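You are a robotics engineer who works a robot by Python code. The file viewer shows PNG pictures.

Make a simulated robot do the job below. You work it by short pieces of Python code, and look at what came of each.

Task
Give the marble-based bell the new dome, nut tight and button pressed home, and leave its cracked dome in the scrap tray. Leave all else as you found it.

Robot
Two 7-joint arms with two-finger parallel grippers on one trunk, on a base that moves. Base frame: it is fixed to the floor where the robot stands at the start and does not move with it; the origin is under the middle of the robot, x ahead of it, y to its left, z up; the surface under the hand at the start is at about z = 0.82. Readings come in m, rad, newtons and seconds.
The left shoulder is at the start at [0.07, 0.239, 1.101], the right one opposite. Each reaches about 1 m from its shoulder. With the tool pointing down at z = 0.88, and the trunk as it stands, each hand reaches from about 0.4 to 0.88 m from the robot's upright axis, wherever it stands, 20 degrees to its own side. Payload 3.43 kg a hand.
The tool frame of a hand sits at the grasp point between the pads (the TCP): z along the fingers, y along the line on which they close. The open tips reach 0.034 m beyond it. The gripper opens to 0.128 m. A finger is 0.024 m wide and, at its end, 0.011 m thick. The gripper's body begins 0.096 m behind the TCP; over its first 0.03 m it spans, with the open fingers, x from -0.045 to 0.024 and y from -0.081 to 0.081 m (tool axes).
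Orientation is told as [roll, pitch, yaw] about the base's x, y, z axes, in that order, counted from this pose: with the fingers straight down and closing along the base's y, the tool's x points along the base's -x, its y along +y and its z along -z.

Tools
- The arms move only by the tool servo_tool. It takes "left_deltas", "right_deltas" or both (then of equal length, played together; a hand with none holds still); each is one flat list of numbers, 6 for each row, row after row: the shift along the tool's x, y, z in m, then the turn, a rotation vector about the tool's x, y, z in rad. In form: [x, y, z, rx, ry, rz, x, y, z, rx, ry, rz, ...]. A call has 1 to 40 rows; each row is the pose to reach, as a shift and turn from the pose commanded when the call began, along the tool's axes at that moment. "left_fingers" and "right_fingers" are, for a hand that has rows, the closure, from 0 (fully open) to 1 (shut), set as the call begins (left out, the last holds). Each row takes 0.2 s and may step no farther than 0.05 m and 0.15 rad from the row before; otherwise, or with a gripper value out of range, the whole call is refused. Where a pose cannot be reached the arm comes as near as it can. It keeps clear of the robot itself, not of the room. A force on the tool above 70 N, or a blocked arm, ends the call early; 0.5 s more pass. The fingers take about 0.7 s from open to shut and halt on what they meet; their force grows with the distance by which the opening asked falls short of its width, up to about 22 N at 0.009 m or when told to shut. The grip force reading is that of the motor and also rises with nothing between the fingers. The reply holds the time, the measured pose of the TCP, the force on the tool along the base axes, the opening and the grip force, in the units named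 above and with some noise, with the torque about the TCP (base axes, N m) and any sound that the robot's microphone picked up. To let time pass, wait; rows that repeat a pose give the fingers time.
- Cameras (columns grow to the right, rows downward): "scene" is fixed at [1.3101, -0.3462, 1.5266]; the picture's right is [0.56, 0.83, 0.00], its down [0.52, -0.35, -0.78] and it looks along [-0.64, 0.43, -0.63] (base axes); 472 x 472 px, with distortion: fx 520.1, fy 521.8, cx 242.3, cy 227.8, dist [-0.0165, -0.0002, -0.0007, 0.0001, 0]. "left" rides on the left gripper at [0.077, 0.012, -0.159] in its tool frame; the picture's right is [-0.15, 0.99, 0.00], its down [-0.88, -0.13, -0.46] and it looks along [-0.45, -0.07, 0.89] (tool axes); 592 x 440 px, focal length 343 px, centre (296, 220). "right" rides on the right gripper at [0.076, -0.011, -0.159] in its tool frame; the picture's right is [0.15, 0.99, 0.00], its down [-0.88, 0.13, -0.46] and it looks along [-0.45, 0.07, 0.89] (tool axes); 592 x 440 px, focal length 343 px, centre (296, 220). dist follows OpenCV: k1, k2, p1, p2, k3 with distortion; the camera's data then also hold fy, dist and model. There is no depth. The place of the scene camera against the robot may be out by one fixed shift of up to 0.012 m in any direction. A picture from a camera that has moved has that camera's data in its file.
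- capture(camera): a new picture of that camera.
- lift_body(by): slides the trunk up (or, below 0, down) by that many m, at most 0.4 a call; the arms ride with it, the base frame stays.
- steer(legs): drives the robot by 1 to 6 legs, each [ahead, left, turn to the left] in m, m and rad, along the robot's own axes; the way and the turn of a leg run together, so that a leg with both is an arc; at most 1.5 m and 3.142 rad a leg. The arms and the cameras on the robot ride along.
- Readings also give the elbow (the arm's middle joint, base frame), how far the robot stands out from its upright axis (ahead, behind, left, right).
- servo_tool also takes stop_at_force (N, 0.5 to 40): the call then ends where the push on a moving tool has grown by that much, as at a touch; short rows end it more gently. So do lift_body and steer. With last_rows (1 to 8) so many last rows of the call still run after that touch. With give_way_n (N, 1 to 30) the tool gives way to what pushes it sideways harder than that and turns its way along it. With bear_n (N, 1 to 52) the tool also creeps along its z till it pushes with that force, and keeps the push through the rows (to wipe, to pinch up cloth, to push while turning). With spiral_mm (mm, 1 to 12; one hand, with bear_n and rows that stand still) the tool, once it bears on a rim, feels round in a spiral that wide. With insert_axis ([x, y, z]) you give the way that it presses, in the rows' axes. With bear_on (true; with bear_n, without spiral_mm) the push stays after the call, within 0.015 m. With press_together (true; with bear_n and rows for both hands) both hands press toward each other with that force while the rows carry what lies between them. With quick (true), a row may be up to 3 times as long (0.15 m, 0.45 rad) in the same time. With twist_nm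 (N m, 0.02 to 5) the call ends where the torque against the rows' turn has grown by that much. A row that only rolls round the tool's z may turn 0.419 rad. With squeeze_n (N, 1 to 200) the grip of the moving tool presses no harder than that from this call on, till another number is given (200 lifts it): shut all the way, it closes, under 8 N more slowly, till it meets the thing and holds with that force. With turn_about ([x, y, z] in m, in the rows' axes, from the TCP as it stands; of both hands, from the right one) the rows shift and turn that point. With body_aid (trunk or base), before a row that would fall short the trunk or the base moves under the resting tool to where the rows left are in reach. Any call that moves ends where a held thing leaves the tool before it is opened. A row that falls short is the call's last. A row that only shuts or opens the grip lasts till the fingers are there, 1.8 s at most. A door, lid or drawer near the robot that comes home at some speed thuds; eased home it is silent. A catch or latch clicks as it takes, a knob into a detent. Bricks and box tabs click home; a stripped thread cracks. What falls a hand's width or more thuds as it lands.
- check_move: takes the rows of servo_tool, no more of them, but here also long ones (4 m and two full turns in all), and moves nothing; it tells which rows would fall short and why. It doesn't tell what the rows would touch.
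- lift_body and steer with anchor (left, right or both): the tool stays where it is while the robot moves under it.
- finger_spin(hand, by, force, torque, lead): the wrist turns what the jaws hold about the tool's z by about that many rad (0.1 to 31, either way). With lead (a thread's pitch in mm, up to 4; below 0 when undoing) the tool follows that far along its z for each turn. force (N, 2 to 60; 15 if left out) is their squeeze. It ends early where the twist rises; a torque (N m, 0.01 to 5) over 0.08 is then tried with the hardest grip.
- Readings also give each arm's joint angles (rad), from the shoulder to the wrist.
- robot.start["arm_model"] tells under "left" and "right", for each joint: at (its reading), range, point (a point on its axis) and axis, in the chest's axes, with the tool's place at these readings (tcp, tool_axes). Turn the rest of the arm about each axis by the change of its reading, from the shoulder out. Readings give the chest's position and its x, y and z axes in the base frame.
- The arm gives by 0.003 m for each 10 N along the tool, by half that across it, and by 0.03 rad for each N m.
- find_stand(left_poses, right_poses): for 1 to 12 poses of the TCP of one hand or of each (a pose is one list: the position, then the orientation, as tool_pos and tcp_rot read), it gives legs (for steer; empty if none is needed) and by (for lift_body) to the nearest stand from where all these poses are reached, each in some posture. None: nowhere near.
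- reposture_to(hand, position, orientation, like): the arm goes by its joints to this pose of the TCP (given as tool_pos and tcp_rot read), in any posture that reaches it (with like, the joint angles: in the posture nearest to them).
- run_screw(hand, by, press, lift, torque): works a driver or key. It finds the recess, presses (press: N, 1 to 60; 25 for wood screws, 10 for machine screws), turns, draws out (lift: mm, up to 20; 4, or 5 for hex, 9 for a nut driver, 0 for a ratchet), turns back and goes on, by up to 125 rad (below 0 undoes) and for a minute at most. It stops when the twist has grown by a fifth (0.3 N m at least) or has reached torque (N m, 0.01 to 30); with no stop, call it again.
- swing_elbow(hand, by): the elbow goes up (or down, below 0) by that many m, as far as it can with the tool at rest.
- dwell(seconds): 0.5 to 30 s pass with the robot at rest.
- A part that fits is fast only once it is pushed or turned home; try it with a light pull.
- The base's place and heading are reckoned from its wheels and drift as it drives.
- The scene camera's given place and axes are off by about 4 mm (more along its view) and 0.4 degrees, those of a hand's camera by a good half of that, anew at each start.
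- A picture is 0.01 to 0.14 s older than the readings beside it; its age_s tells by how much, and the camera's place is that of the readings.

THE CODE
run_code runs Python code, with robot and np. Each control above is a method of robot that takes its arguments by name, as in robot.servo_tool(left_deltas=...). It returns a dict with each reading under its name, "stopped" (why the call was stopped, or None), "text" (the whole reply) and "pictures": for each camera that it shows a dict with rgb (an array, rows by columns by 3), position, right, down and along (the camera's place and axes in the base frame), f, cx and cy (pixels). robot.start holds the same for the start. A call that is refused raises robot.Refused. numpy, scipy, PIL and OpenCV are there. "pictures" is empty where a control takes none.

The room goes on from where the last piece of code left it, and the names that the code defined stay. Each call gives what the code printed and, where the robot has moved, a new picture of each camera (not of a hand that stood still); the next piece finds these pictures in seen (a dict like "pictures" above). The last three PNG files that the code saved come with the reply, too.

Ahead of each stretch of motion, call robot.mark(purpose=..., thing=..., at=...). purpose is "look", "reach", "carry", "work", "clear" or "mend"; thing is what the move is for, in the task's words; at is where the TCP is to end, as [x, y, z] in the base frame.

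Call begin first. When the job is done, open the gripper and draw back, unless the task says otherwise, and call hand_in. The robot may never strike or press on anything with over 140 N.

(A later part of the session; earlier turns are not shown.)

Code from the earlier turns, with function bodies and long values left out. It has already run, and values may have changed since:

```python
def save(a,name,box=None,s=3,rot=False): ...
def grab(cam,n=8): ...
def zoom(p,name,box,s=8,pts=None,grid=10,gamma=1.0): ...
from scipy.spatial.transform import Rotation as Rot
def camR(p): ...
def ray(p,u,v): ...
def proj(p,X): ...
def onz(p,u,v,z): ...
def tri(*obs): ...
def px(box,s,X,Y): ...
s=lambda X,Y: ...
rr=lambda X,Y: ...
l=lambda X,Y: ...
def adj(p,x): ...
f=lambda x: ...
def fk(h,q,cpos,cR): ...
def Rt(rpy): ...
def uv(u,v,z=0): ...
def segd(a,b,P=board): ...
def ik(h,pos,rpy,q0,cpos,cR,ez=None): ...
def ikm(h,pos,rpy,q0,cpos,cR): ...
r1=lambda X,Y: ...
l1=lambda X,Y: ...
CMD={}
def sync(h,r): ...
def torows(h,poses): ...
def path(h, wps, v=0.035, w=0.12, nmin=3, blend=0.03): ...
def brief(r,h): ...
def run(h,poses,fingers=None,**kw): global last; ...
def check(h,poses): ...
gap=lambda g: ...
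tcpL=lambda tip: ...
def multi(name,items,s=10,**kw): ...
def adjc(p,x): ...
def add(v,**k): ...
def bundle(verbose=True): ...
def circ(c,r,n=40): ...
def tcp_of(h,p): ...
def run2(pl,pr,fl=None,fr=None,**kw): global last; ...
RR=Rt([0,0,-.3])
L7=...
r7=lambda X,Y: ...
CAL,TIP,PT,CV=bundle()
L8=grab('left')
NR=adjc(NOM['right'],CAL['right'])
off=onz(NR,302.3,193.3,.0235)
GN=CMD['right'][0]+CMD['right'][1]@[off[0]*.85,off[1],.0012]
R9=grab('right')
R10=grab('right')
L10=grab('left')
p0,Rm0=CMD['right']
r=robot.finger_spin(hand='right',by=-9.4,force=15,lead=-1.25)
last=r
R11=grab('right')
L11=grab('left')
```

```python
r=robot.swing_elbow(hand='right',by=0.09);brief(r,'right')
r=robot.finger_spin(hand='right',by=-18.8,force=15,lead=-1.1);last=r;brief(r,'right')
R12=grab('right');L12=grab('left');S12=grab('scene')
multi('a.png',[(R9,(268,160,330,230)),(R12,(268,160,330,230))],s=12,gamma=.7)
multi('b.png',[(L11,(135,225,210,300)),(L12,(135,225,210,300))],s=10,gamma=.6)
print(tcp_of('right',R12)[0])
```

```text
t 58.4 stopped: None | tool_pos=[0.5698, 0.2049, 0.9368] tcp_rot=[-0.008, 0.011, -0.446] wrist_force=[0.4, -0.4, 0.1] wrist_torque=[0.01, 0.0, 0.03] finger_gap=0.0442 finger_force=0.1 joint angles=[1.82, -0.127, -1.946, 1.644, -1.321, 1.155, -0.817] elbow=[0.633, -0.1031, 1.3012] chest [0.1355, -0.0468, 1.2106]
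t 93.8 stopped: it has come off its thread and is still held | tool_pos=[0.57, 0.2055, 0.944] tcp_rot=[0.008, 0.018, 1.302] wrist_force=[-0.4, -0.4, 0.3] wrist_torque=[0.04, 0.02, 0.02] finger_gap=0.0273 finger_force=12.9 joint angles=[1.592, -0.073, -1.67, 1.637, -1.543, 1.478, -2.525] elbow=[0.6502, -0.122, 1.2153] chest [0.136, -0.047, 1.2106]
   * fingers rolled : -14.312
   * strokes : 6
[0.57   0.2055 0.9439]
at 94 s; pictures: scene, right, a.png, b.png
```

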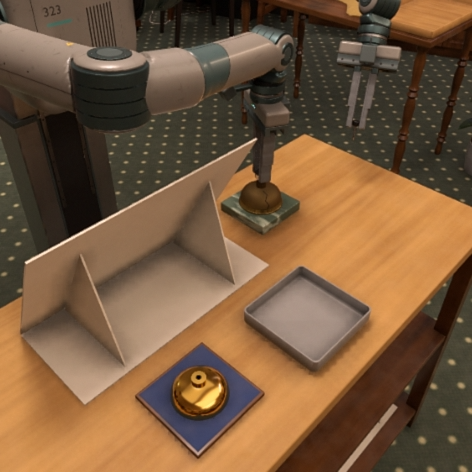

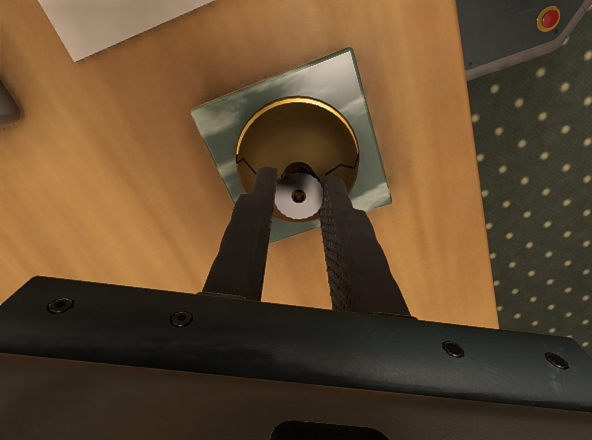

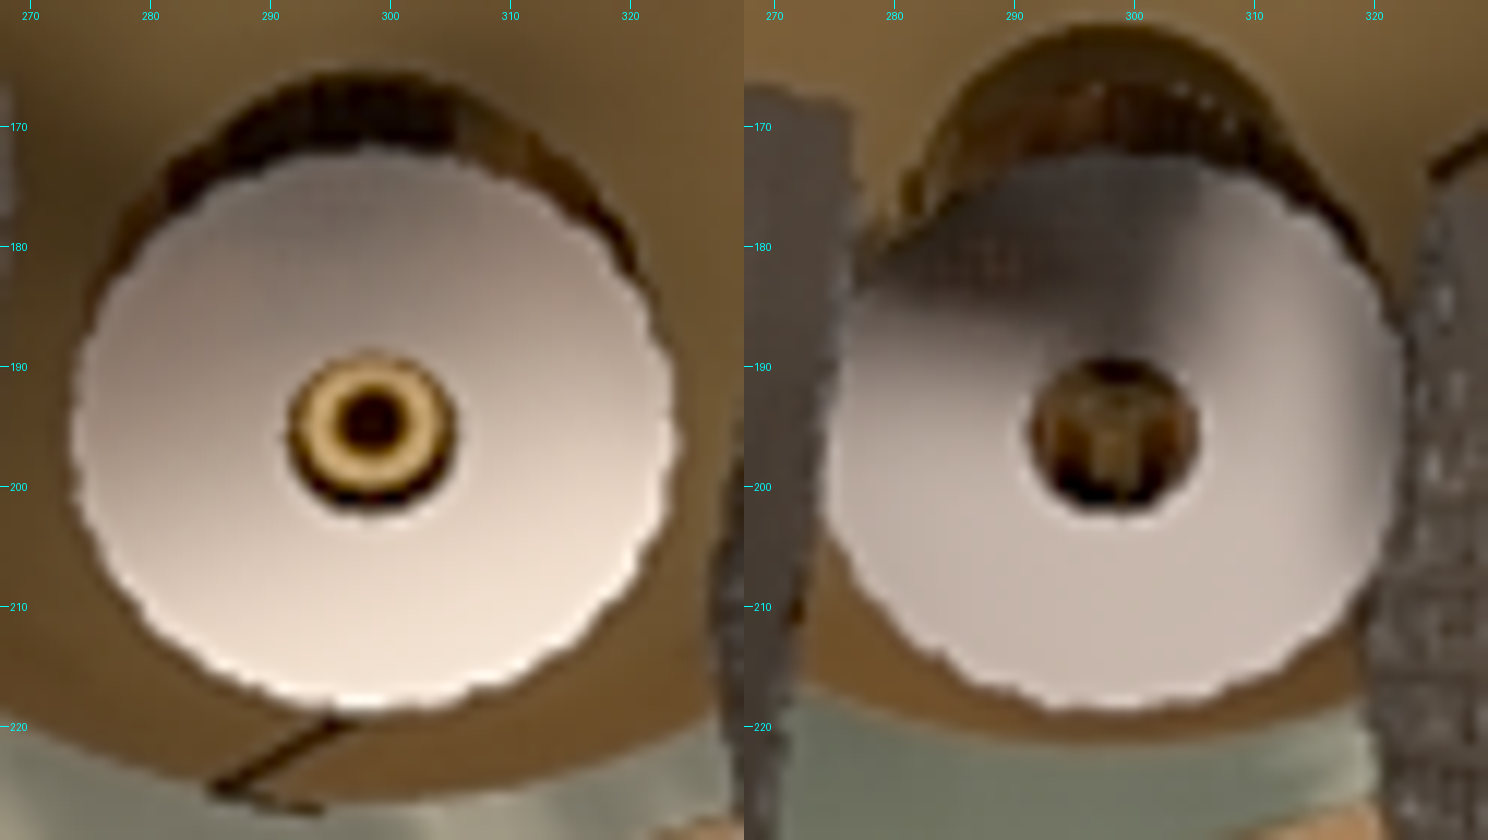

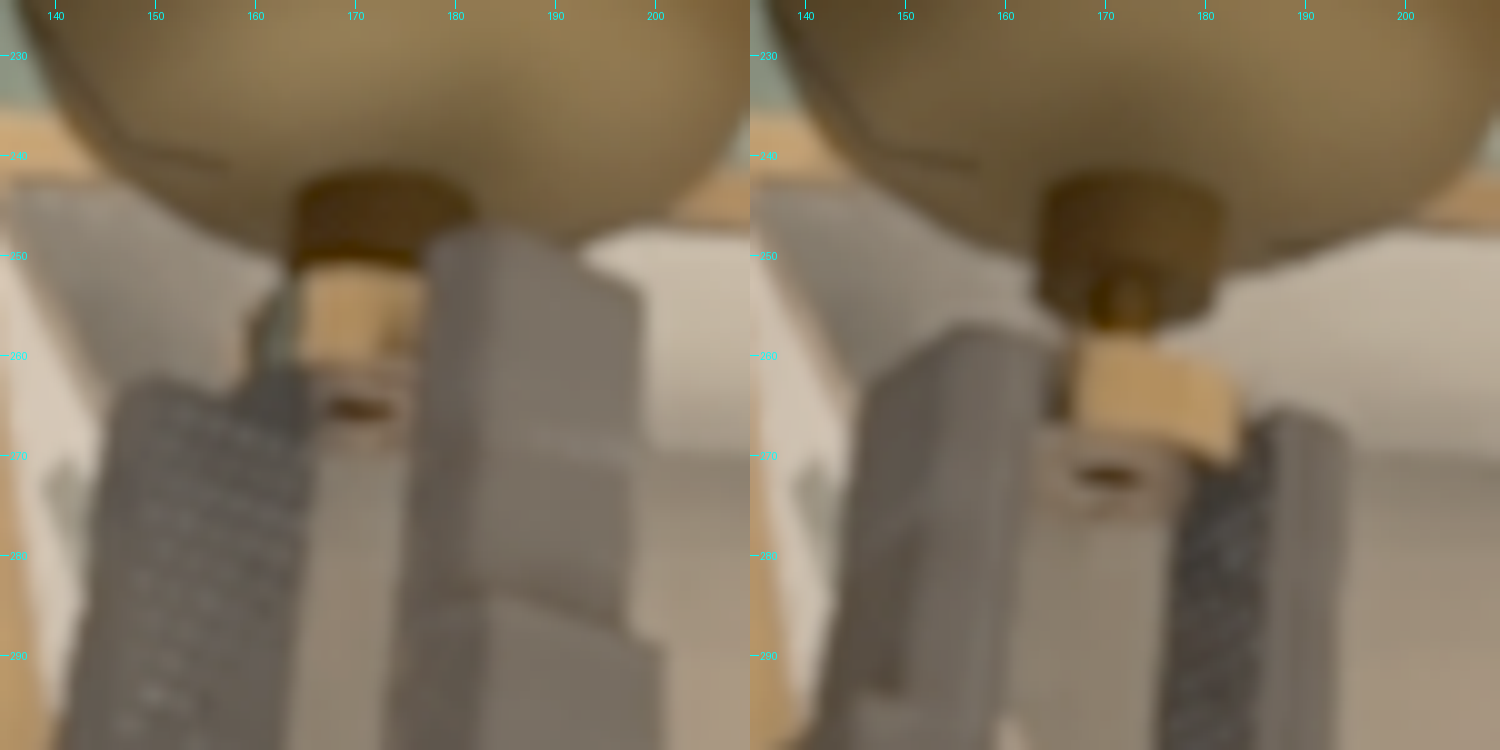

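```python
def clear_at(pos,yaw,ez=None,r=None):
    r=r or last;cp=np.array(r['chest position']);cR=np.array(r['chest axes']).T
    q,P,e=ik('right',np.array(pos),[0,0,yaw],np.array(r['right_joint angles']),cp,cR,ez)
    print(np.round(pos,3),q.round(2),'elbow',P[3],'err %.4f forearm %.3f upper %.3f'%(e,segd(P[3],P[5]),segd(P[1],P[3])))
NP=uv(.535,.19)
for ez in(1.10,1.15,1.2): clear_at(NP+[0,0,.857],-.3,ez)
sync('right',last)
pp=path('right',[(CMD['right'][0]+[0,0,.02],None),(NP+[0,0,.955],RR),(NP+[0,0,.866],RR)],v=.025,w=.14,blend=.015)
print(len(pp),check('right',pp));print(np.array([p for p,_ in pp]).round(4))
print('table z',tri((adjc(L7,CAL['left']),121.3,162.3),(CV['L2'],214.5,17.3))[0],tri((adjc(L7,CAL['left']),234.7,177.8),(CV['S'],*s(985,597)[1:]))[0])
```

```text
[0.48  0.304 0.857] [ 1.29 -0.35 -1.62  1.41 -1.84  1.57 -0.87] elbow [ 0.5815 -0.0185  1.1003] err 0.0000 forearm 0.119 upper 0.119
[0.48  0.304 0.857] [ 1.43 -0.36 -1.76  1.41 -1.68  1.41 -0.84] elbow [ 0.5886 -0.0112  1.1499] err 0.0000 forearm 0.136 upper 0.136
[0.48  0.304 0.857] [ 1.57 -0.4  -1.9   1.41 -1.52  1.24 -0.84] elbow [0.5848 0.0006 1.1994] err 0.0000 forearm 0.156 upper 0.166
18 every row is in reach
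[[0.57   0.2055 0.9525]
 [0.5677 0.208  0.9619]
 [0.5605 0.2158 0.9631]
 [0.5527 0.2243 0.9623]
 [0.545  0.2327 0.9615]
 [0.5372 0.2412 0.9607]
 [0.5294 0.2496 0.96  ]
 [0.5217 0.2581 0.9592]
 [0.5139 0.2665 0.9584]
 [0.5061 0.275  0.9576]
 [0.4984 0.2834 0.9569]
 [0.4906 0.2919 0.9561]
 [0.483  0.3001 0.9547]
 [0.4796 0.3038 0.9406]
 [0.4796 0.3038 0.916 ]
 [0.4796 0.3038 0.8914]
 [0.4796 0.3038 0.8745]
 [0.4796 0.3038 0.866 ]]
table z [0.4961 0.2513 0.8233] [0.6151 0.2778 0.8223]
at 94 s; pictures: scene
```

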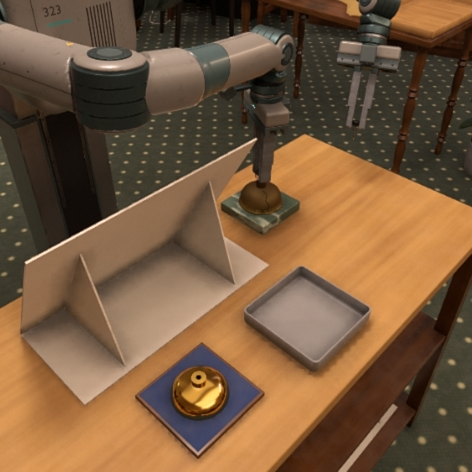

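```python
NP=uv(.56,.187)
robot.mark(purpose="carry",thing="nut",at=[float(NP[0]),float(NP[1]),.858])
# keep the tool's lean relative to the nut while turning about the vertical
RN=Rot.from_euler('z',-.3-1.302).as_matrix()@CMD['right'][1]
RN=Rot.from_matrix([RN,RR]).mean().as_matrix()
pp=path('right',[(CMD['right'][0]+[0,0,.02],None),(NP+[0,0,.945],Rt([0,0,.1])),(NP+[0,0,.865],RN)],v=.025,w=.14,blend=.015)
print(len(pp),check('right',pp))
r=run('right',pp)
r=run('right',[(NP+[0,0,z],RN) for z in np.arange(.863,.8525,-.0015)],stop_at_force=2.5)
R13=grab('right');L13=grab('left');S13=grab('scene')
zoom(R13,'a.png',(245,150,355,240),8,gamma=.6)
u0,v0=proj(L13,NP+[0,0,.835])[0].astype(int);zoom(L13,'b.png',(max(0,u0-60),max(0,v0-50),u0+60,v0+60),8,gamma=.6)
```

```text
15 every row is in reach
t 97.4 stopped: None | tool_pos=[0.5059, 0.305, 0.8656] tcp_rot=[0.009, 0.006, -0.294] wrist_force=[0.7, 0.4, -0.6] wrist_torque=[-0.01, 0.04, -0.02] finger_gap=0.0267 finger_force=21.2 joint angles=[1.484, -0.342, -1.778, 1.389, -1.627, 1.367, -0.892] elbow=[0.597, -0.019, 1.1683] chest [0.1352, -0.0481, 1.2109]
   * right joints allow a turn about the tool's z of : [3.84, -2.094]
t 99.4 stopped: stopped in row 7 (right hand): the force on the tool changed by as much as was asked; the commanded pose now lies on the row's line, as far along as the tool got | tool_pos=[0.5044, 0.3059, 0.8574] tcp_rot=[0.009, 0.006, -0.294] wrist_force=[-0.5, 0.0, 1.1] wrist_torque=[-0.03, -0.01, -0.04] finger_gap=0.0267 finger_force=21.4 joint angles=[1.47, -0.346, -1.789, 1.379, -1.634, 1.36, -0.895] elbow=[0.5929, -0.0181, 1.1659] chest [0.1351, -0.0482, 1.2109]
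   * right joints allow a turn about the tool's z of : [3.84, -2.094]
   * stopped in row 7 (right hand) : the force on the tool changed by as much as was asked; the commanded pose now lies on the row's line, as far along as the tool got
at 99 s; pictures: scene, right, a.png, b.png
```

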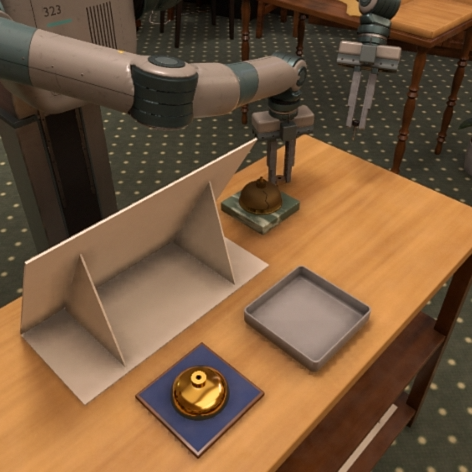

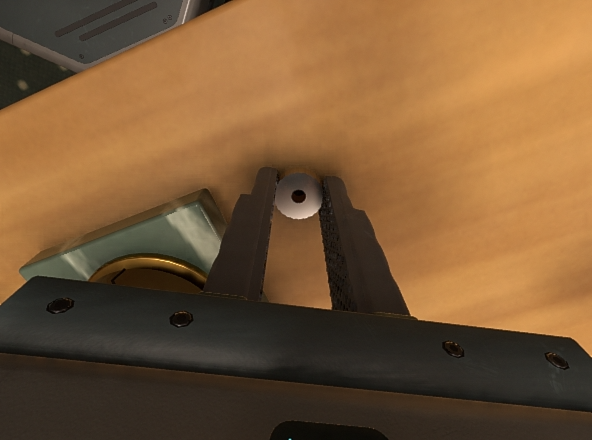

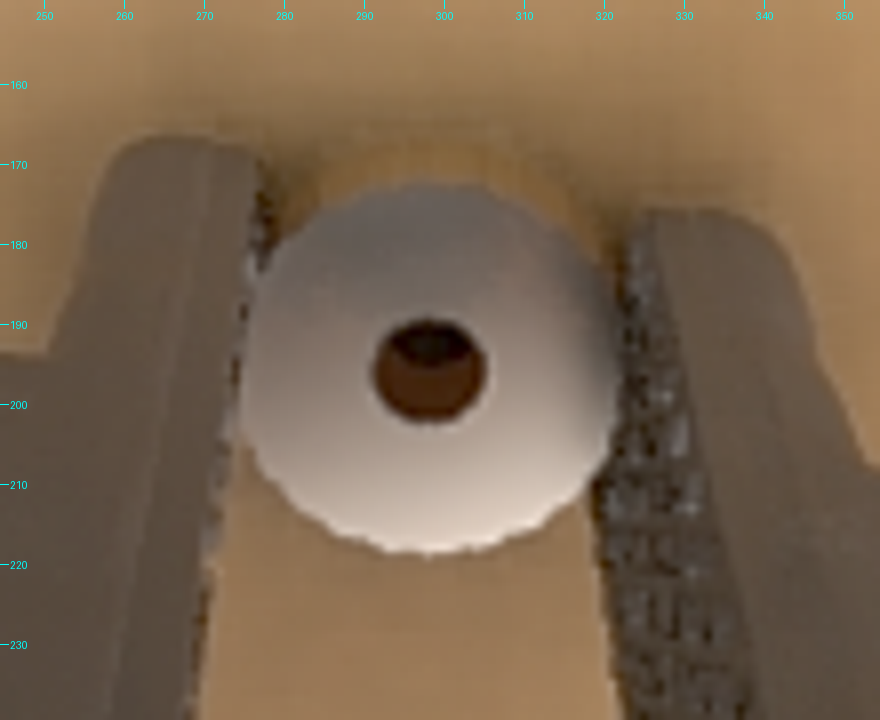

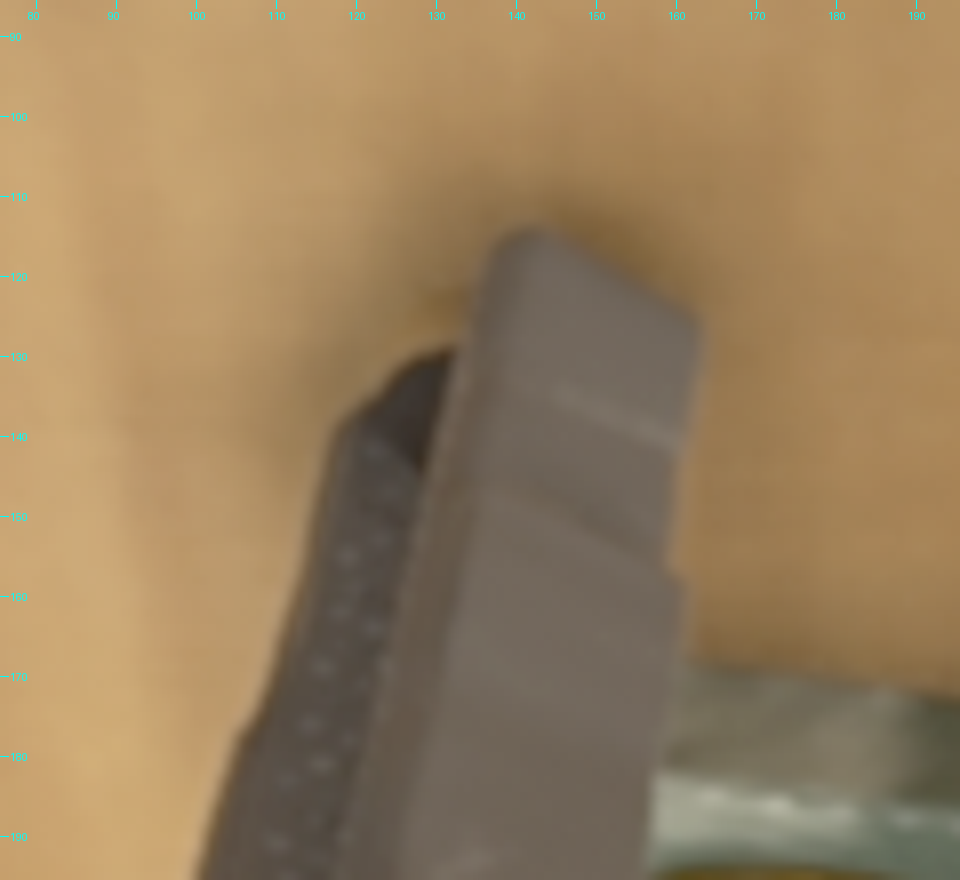

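```python
def resync(h,p,r):
    T,Rm=tcp_of(h,p);CMD[h]=((T+np.array(r[h+'_tool_pos']))/2,Rt(r[h+'_tcp_rot']));return CMD[h][0]
NUTP=resync('right',R13,last);print(NUTP)
robot.mark(purpose="clear",thing="nut",at=[float(NUTP[0]),float(NUTP[1]),.95])
r=run('right',[CMD['right']],fingers=gap(.042))
R14=grab('right')
BR=np.array([.5696,.2050,0])
robot.mark(purpose="reach",thing="cracked dome",at=[.5696,.205,.9215])
pp=path('right',[(np.r_[NUTP[:2],.95],RR),(BR+[0,0,.965],RR),(BR+[0,0,.9245],RR)],v=.025,blend=.02)
r=run('right',pp)
R15=grab('right');L15=grab('left');S15=grab('scene')
print(tcp_of('right',R15)[0])
zoom(R15,'a.png',(245,160,355,240),8,gamma=.6,pts=proj(NR,np.vstack([circ([0,0,.0265],.0112),[[0,0,.016]]])))
multi('b.png',[(L15,(135,215,210,290)),(S15,(230,140,295,215))],s=10,gamma=.6)
```

```text
[0.5042 0.3064 0.8561]
t 99.9 stopped: None | tool_pos=[0.504, 0.3055, 0.8573] tcp_rot=[0.007, 0.006, -0.294] wrist_force=[-0.4, 0.2, -0.9] wrist_torque=[0.01, 0.01, 0.03] finger_gap=0.042 finger_force=0.1 joint angles=[1.47, -0.346, -1.789, 1.379, -1.634, 1.36, -0.895] elbow=[0.5929, -0.0181, 1.1659] chest [0.1351, -0.0481, 1.2109]
   * left_mean force : [-0.21, -0.08, -0.06]
   * right_mean force : [-0.31, 0.24, 0.18]
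   * right joints allow a turn about the tool's z of : [3.84, -2.094]
t 102.9 stopped: None | tool_pos=[0.5692, 0.2043, 0.9263] tcp_rot=[-0.004, 0.002, -0.301] wrist_force=[0.1, -0.1, -0.7] wrist_torque=[-0.02, -0.01, 0.01] finger_gap=0.042 finger_force=0.0 joint angles=[1.58, -0.07, -1.705, 1.651, -1.574, 1.435, -0.908] elbow=[0.6529, -0.1225, 1.2118] chest [0.1355, -0.0486, 1.2109]
   * right joints allow a turn about the tool's z of : [3.84, -2.094]
[0.57   0.2059 0.9265]
at 103 s; pictures: scene, right, a.png, b.png
```

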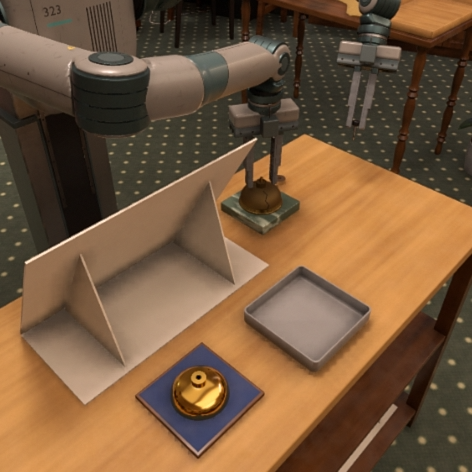

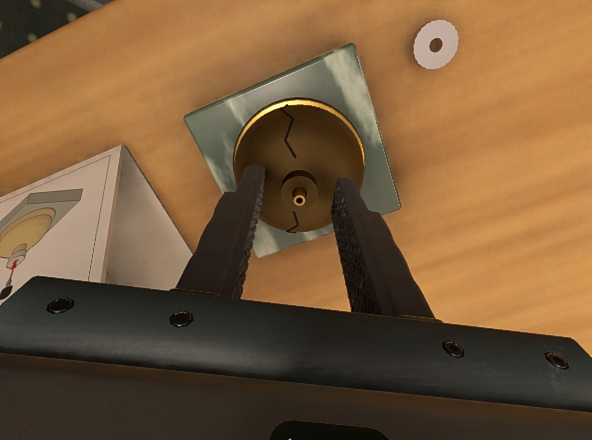

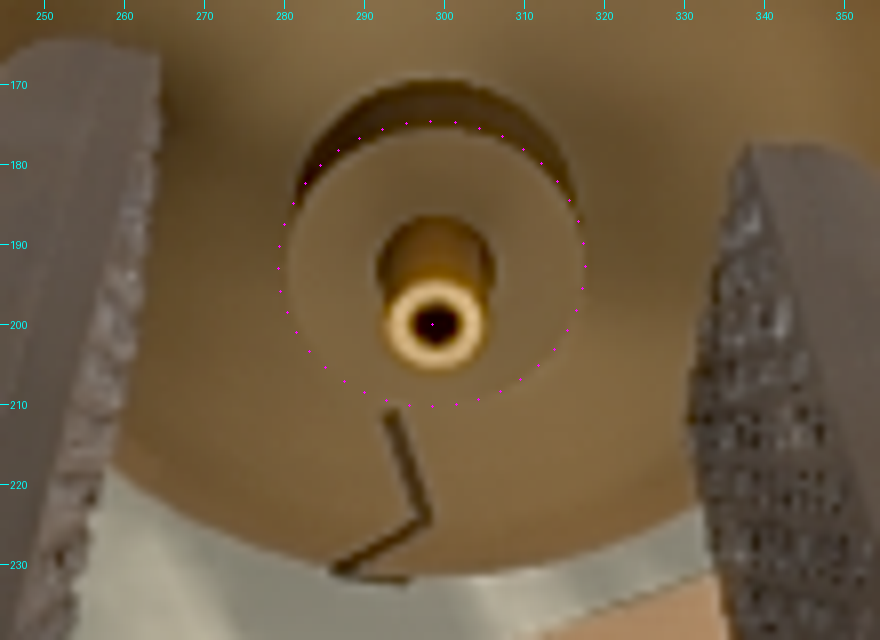

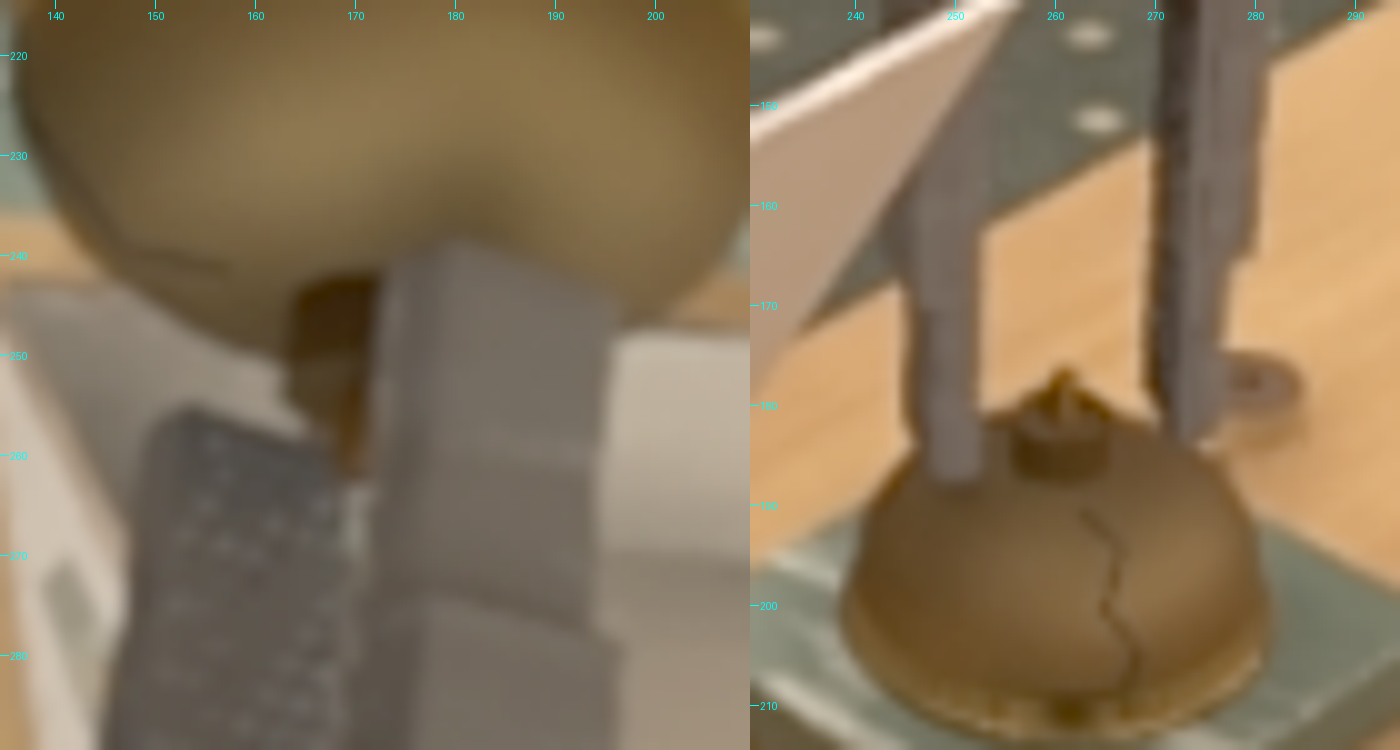

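```python
CMD['right']=(np.array([.5695,.2048,.9263]),Rt([-.003,.002,-.301]))
GD=BR+[0,0,.9222]
r=run('right',[(GD,RR)],fingers=gap(.03))
r=run('right',[(GD,RR)],fingers=1,squeeze_n=22)
R16=grab('right');L16=grab('left');S16=grab('scene');rR16=r
if r['right_finger_gap']>.015:
    robot.mark(purpose="carry",thing="cracked dome",at=[.872,.09,.895])
    r=run('right',path('right',[(GD+[0,0,.072],RR)],v=.009))
    R17=grab('right');L17=grab('left');S17=grab('scene')
    multi('a.png',[(R16,(215,80,385,250)),(R17,(215,80,385,250))],s=5,gamma=.6,grid=20)
    multi('b.png',[(L17,(110,150,245,335)),(S17,(205,110,310,245))],s=6,gamma=.6)
for ez in(1.2,1.25,1.3): clear_at([.872,.09,.895],-.3,ez);clear_at([.872,.09,1.0],-.3,ez);clear_at([.72,.2,1.1],-.3,ez)
```

```text
t 103.7 stopped: None | tool_pos=[0.5698, 0.2027, 0.9209] tcp_rot=[-0.006, 0.002, -0.301] wrist_force=[0.8, 0.6, -0.1] wrist_torque=[0.0, 0.01, -0.05] finger_gap=0.0302 finger_force=0.1 joint angles=[1.573, -0.068, -1.71, 1.651, -1.58, 1.431, -0.909] elbow=[0.655, -0.1241, 1.2053] chest [0.1351, -0.0474, 1.2105]
   * right joints allow a turn about the tool's z of : [3.84, -2.094]
t 104.3 stopped: None | tool_pos=[0.5698, 0.2054, 0.9209] tcp_rot=[-0.006, 0.002, -0.301] wrist_force=[0.6, 0.9, 0.4] wrist_torque=[0.0, -0.01, -0.01] finger_gap=0.0214 finger_force=22.0 joint angles=[1.573, -0.07, -1.71, 1.648, -1.578, 1.433, -0.911] elbow=[0.6534, -0.1244, 1.2079] chest [0.1352, -0.0473, 1.2105]
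   * left_mean force : [-0.13, -0.07, 0.14]
   * right_mean force : [0.31, 0.29, 0.23]
   * right joints allow a turn about the tool's z of : [3.84, -2.094]
t 106.7 stopped: None | tool_pos=[0.5693, 0.2039, 0.9931] tcp_rot=[-0.006, 0.002, -0.301] wrist_force=[0.8, -0.3, -0.7] wrist_torque=[-0.02, 0.02, -0.04] finger_gap=0.0214 finger_force=21.8 joint angles=[1.669, -0.061, -1.621, 1.656, -1.477, 1.508, -0.916] elbow=[0.6504, -0.1263, 1.2538] chest [0.1351, -0.0473, 1.2105]
   * right joints allow a turn about the tool's z of : [4.189, -2.094]
[0.872 0.09  0.895] [ 1.56  0.05 -1.85  0.86 -1.39  1.35 -1.84] elbow [ 0.6674 -0.1707  1.1987] err 0.0000 forearm 0.089 upper 0.138
[0.872 0.09  1.   ] [ 1.54  0.07 -1.39  0.89 -1.71  1.69 -1.82] elbow [ 0.6693 -0.1786  1.2019] err 0.0000 forearm 0.125 upper 0.140
[0.72 0.2  1.1 ] [ 1.51 -0.12 -1.08  1.17 -1.84  2.   -1.41] elbow [ 0.6451 -0.1019  1.2031] err 0.0000 forearm 0.145 upper 0.145
[0.872 0.09  0.895] [ 1.69 -0.02 -2.23  0.86 -1.01  1.18 -1.91] elbow [ 0.6604 -0.1484  1.2443] err 0.0001 forearm 0.113 upper 0.178
[0.872 0.09  1.   ] [ 1.67  0.07 -1.73  0.89 -1.4   1.51 -1.82] elbow [ 0.6678 -0.1793  1.2493] err 0.0000 forearm 0.159 upper 0.182
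[0.72 0.2  1.1 ] [ 1.65 -0.07 -1.32  1.17 -1.6   1.83 -1.39] elbow [ 0.6503 -0.1199  1.2513] err 0.0000 forearm 0.186 upper 0.186
[0.872 0.09  0.895] [ 1.79 -0.11 -2.57  0.87 -0.63  1.05 -2.04] elbow [ 0.6459 -0.1166  1.2756] err 0.0004 forearm 0.125 upper 0.209
[0.872 0.09  1.   ] [ 1.81  0.03 -2.09  0.9  -1.06  1.34 -1.89] elbow [ 0.6574 -0.1646  1.2959] err 0.0001 forearm 0.186 upper 0.227
[0.72 0.2  1.1 ] [ 1.78 -0.05 -1.55  1.17 -1.38  1.66 -1.4 ] elbow [ 0.6453 -0.1279  1.2999] err 0.0000 forearm 0.230 upper 0.233
at 107 s; pictures: scene, right, a.png, b.png
```

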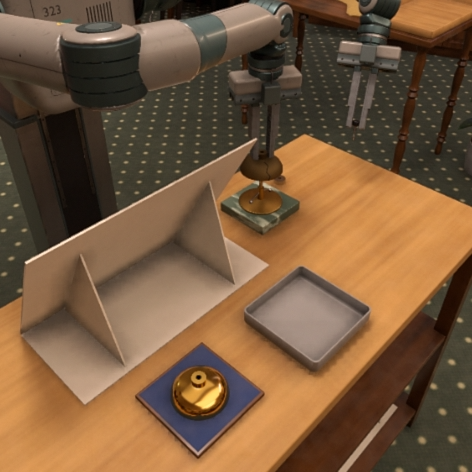

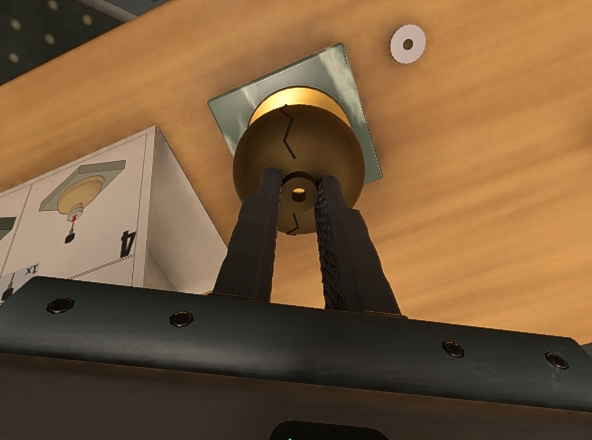

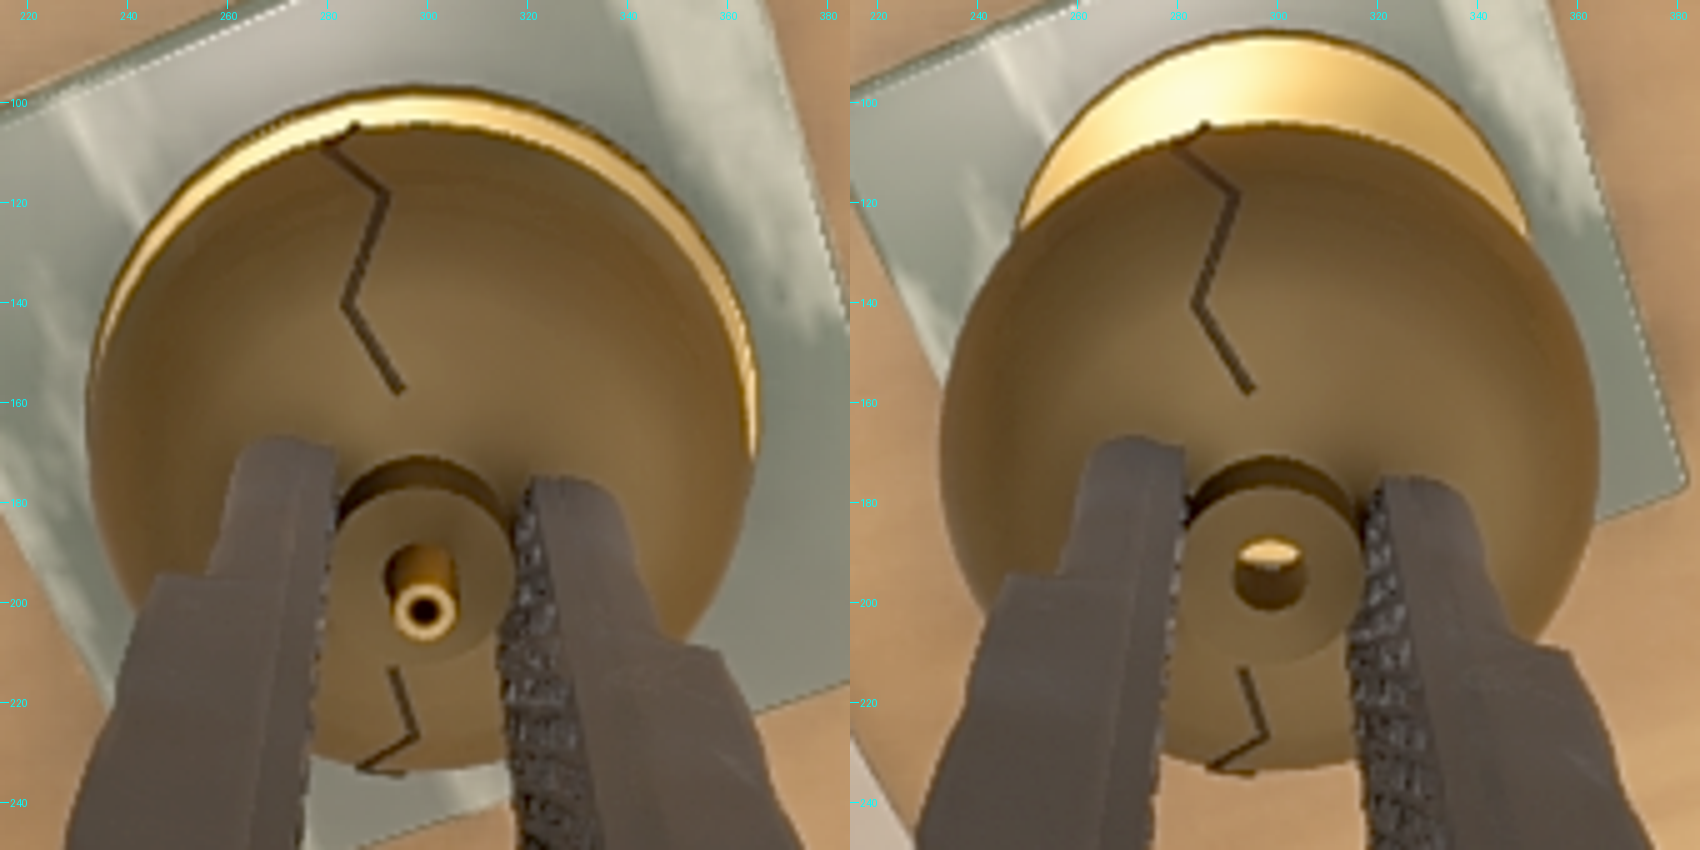

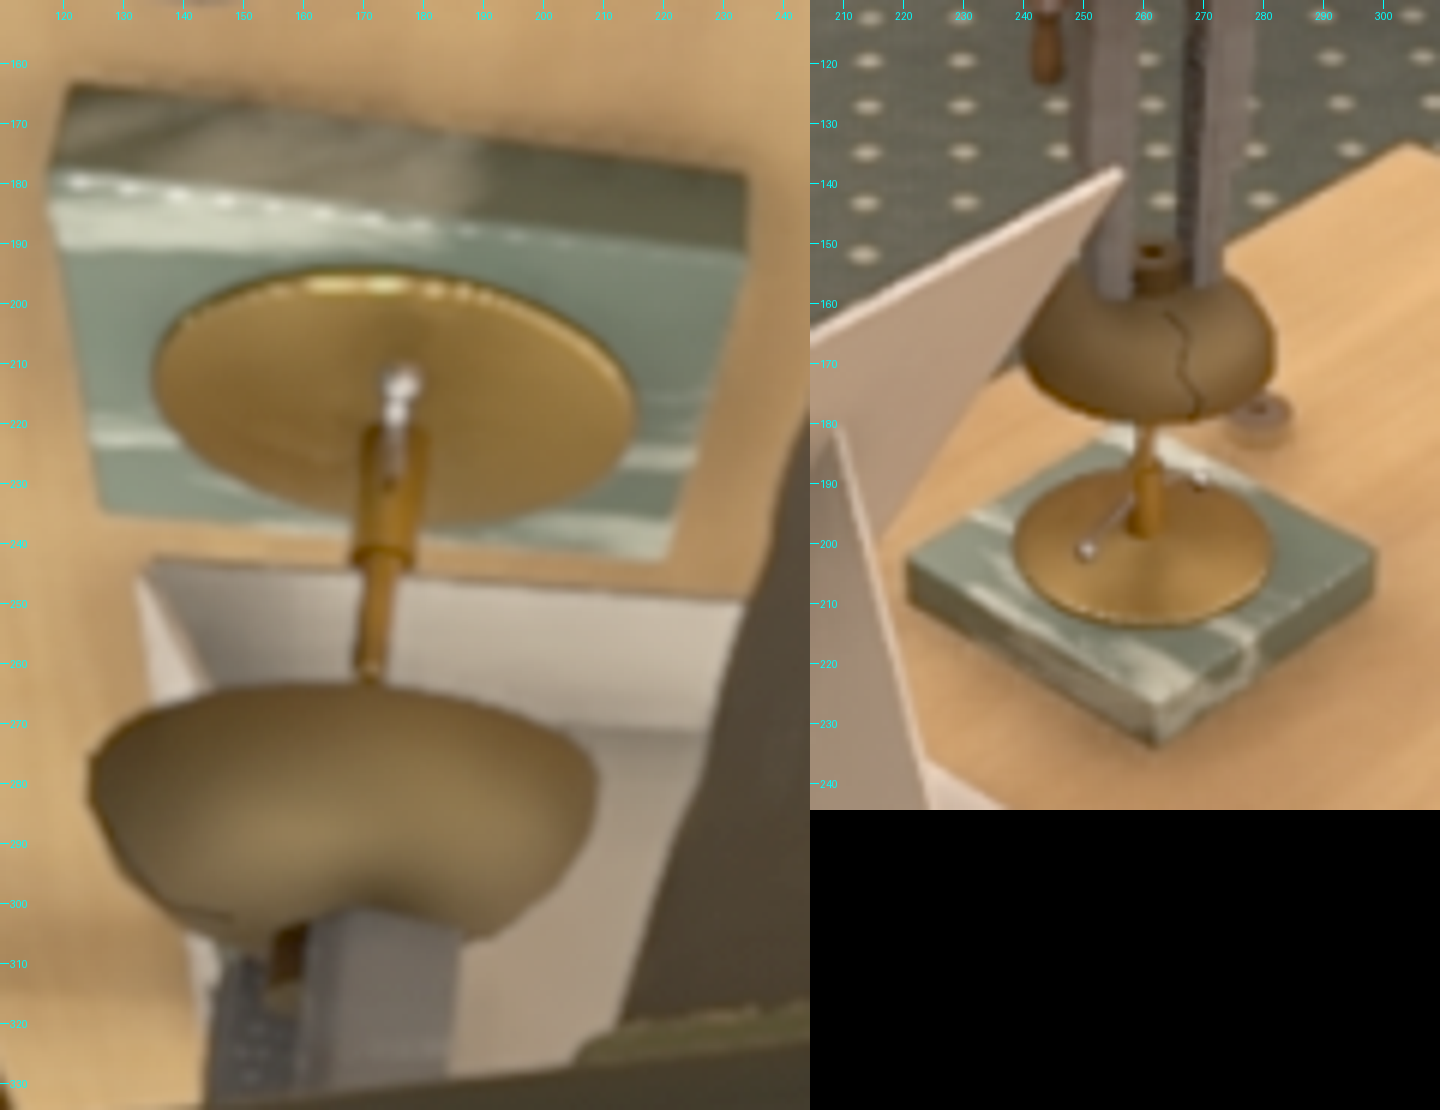

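```python
TC=np.mean([onz(CV['R1'],*p,.846) for p in[(280,148),(372,160),(353,239),(271,229.5)]],0);print(TC)
TC=np.array([TC[0]-.005,TC[1]-.002,0])
robot.mark(purpose="carry",thing="cracked dome",at=[float(TC[0]),float(TC[1]),.893])
r=robot.swing_elbow(hand='right',by=0.09);brief(r,'right');last=r
pp=path('right',[(uv(.73,.065,1.045),RR),(TC+[0,0,1.0],RR),(TC+[0,0,.94],RR)],v=.03,blend=.04)
print(len(pp),check('right',pp),'min dist fingers/dome axis',min(segd(p-[0,0,.068],p+[0,0,.096]) for p,_ in pp))
r=run('right',pp)
R18=grab('right');S18=grab('scene')
P,_=fk('right',r['right_joint angles'],np.array(r['chest position']),np.array(r['chest axes']).T);print('forearm',segd(P[3],P[5]))
```

```text
[0.8729 0.0892 0.846 ]
t 107.8 stopped: None | tool_pos=[0.5692, 0.2048, 0.9936] tcp_rot=[-0.006, 0.004, -0.301] wrist_force=[-0.7, 0.5, -1.3] wrist_torque=[-0.03, 0.01, -0.01] finger_gap=0.0214 finger_force=22.2 joint angles=[1.908, -0.106, -1.887, 1.656, -1.243, 1.21, -0.983] elbow=[0.628, -0.1112, 1.3396] chest [0.1346, -0.0471, 1.2107]
17 every row is in reach min dist fingers/dome axis 0.09874077169344175
t 111.7 stopped: None | tool_pos=[0.8676, 0.0861, 0.9387] tcp_rot=[-0.001, 0.004, -0.303] wrist_force=[-0.6, -0.3, -1.5] wrist_torque=[0.01, -0.04, 0.01] finger_gap=0.0214 finger_force=21.9 joint angles=[1.677, 0.082, -1.936, 0.969, -1.276, 1.34, -1.796] elbow=[0.6697, -0.1877, 1.246] chest [0.1365, -0.0481, 1.2096]
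   * right joints allow a turn about the tool's z of : [4.887, -1.222]
forearm 0.1318104174245197
at 112 s; pictures: scene, right
```

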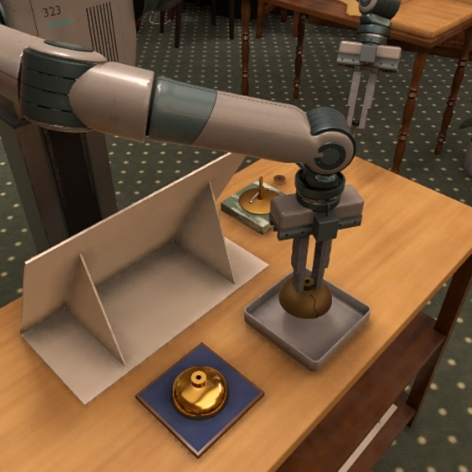

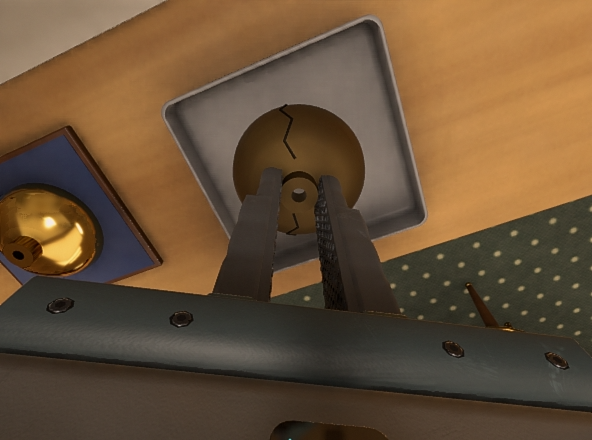

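```python
zs=[.935,.929,.922,.915,.909,.904]+list(np.arange(.900,.882,-.002))
r=run('right',[(TC+[0,0,z],RR) for z in zs],stop_at_force=3)
R19=grab('right');S19=grab('scene')
P,_=fk('right',r['right_joint angles'],np.array(r['chest position']),np.array(r['chest axes']).T);print('forearm',segd(P[3],P[5]),tcp_of('right',R19)[0])
zoom(R18,'a.png',(0,175,110,285),9)
```

```text
t 115.3 stopped: stopped in row 14 (right hand): the force on the tool changed by as much as was asked; the commanded pose now lies on the row's line, as far along as the tool got | tool_pos=[0.8675, 0.0849, 0.8889] tcp_rot=[-0.001, 0.004, -0.303] wrist_force=[-0.7, 0.1, -1.1] wrist_torque=[-0.01, 0.01, 0.03] finger_gap=0.0214 finger_force=22.4 joint angles=[1.607, 0.072, -1.95, 0.942, -1.312, 1.288, -1.803] elbow=[0.6721, -0.1862, 1.2141] chest [0.1365, -0.0481, 1.2095]
   * right joints allow a turn about the tool's z of : [4.887, -1.047]
   * stopped in row 14 (right hand) : the force on the tool changed by as much as was asked; the commanded pose now lies on the row's line, as far along as the tool got
forearm 0.0951005603316348 [0.8674 0.0859 0.889 ]
at 115 s; pictures: scene, right, a.png
```

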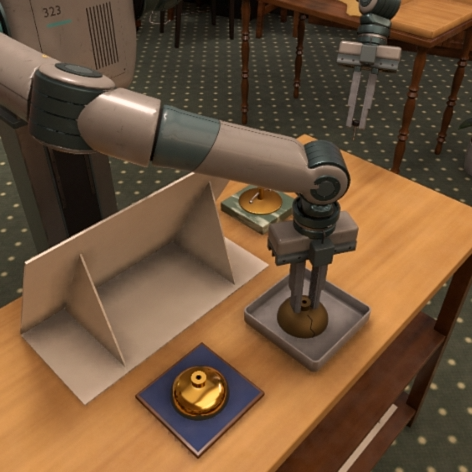

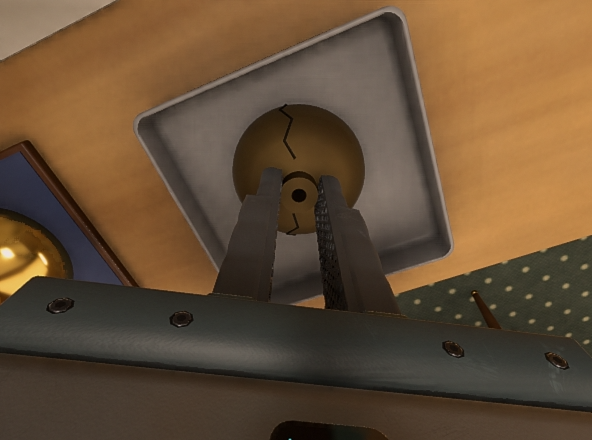

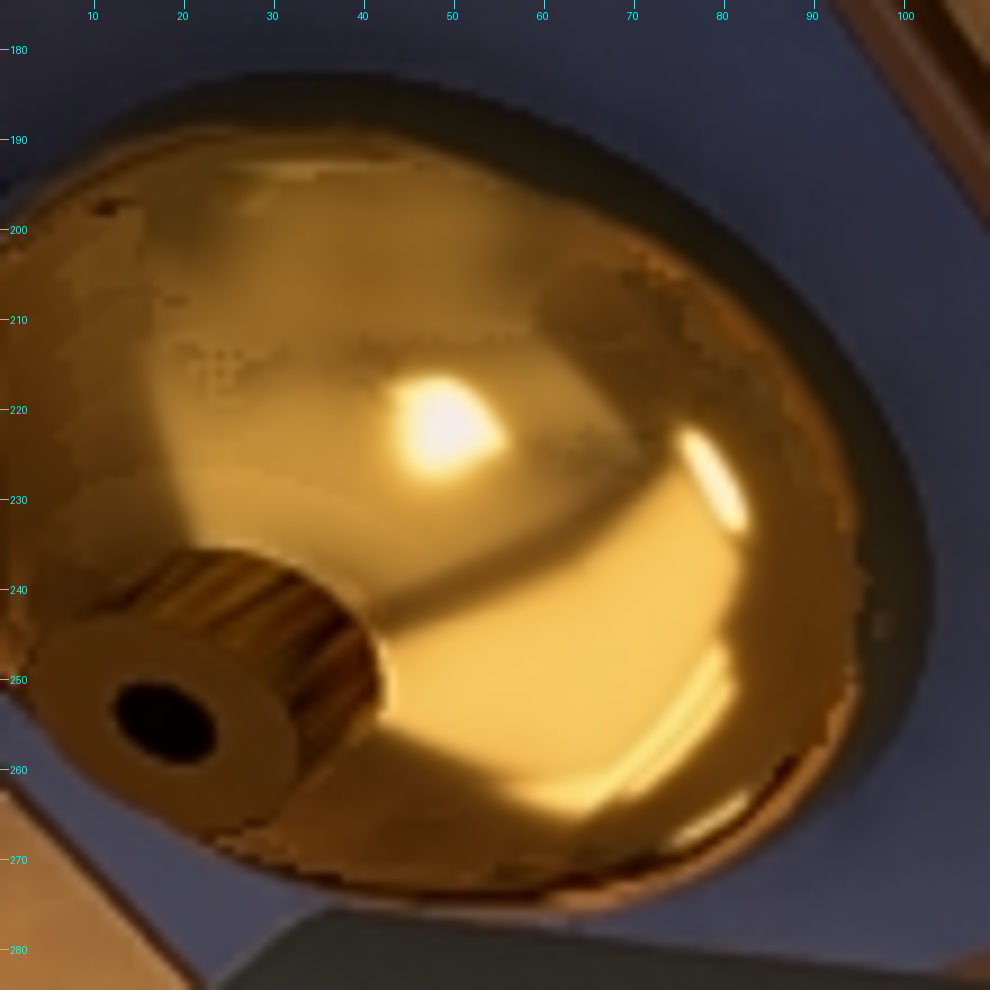

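```python
ND,e=tri((adjc(R18,CAL['right']),17.9,254.8),(CV['S'],198.1,376.8));print(ND,e)
CMD['right']=(np.array([.8676,.0858,.8888]),Rt([-.001,.003,-.302]))
robot.mark(purpose="clear",thing="cracked dome",at=[.868,.086,.94])
r=run('right',[CMD['right']],fingers=gap(.042))
robot.mark(purpose="reach",thing="new dome",at=[float(ND[0]),float(ND[1]),float(ND[2]+.023)])
pp=path('right',[(np.r_[CMD['right'][0][:2],.945],RR),(np.r_[ND[:2],.955],RR),(ND+[0,0,.048],RR)],v=.03,blend=.025)
print(len(pp),check('right',pp))
r=run('right',pp)
R20=grab('right');S20=grab('scene')
P,_=fk('right',r['right_joint angles'],np.array(r['chest position']),np.array(r['chest axes']).T);print('forearm',segd(P[3],P[5]),tcp_of('right',R20)[0])
zoom(R20,'a.png',(245,140,355,230),9);zoom(S20,'b.png',(160,330,240,425),10)
```

```text
[ 0.9009 -0.1403  0.8693] [array([-1.5, -0.5]), array([0.6, 0.3])]
t 115.8 stopped: None | tool_pos=[0.8679, 0.0861, 0.8898] tcp_rot=[-0.003, 0.005, -0.305] wrist_force=[0.6, 0.0, 0.0] wrist_torque=[-0.01, 0.02, 0.02] finger_gap=0.0416 finger_force=0.0 joint angles=[1.606, 0.068, -1.95, 0.934, -1.311, 1.292, -1.808] elbow=[0.6711, -0.1793, 1.2117] chest [0.1362, -0.048, 1.2096]
   * left_mean force : [0.05, -0.1, -0.16]
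   * right_mean force : [0.23, -0.19, -0.57]
   * right joints allow a turn about the tool's z of : [4.887, -1.047]
13 every row is in reach
t 118.8 stopped: None | tool_pos=[0.9022, -0.1404, 0.9194] tcp_rot=[-0.003, 0.002, -0.303] wrist_force=[0.0, 0.2, -0.2] wrist_torque=[0.02, -0.01, 0.02] finger_gap=0.0416 finger_force=0.1 joint angles=[1.696, 0.517, -1.979, 1.241, -1.349, 1.281, -1.96] elbow=[0.6648, -0.3719, 1.2443] chest [0.137, -0.0499, 1.2093]
   * right joints allow a turn about the tool's z of : [5.061, -1.047]
forearm 0.11378469435183293 [ 0.9014 -0.1394  0.9184]
at 119 s; pictures: scene, right, a.png, b.png
```

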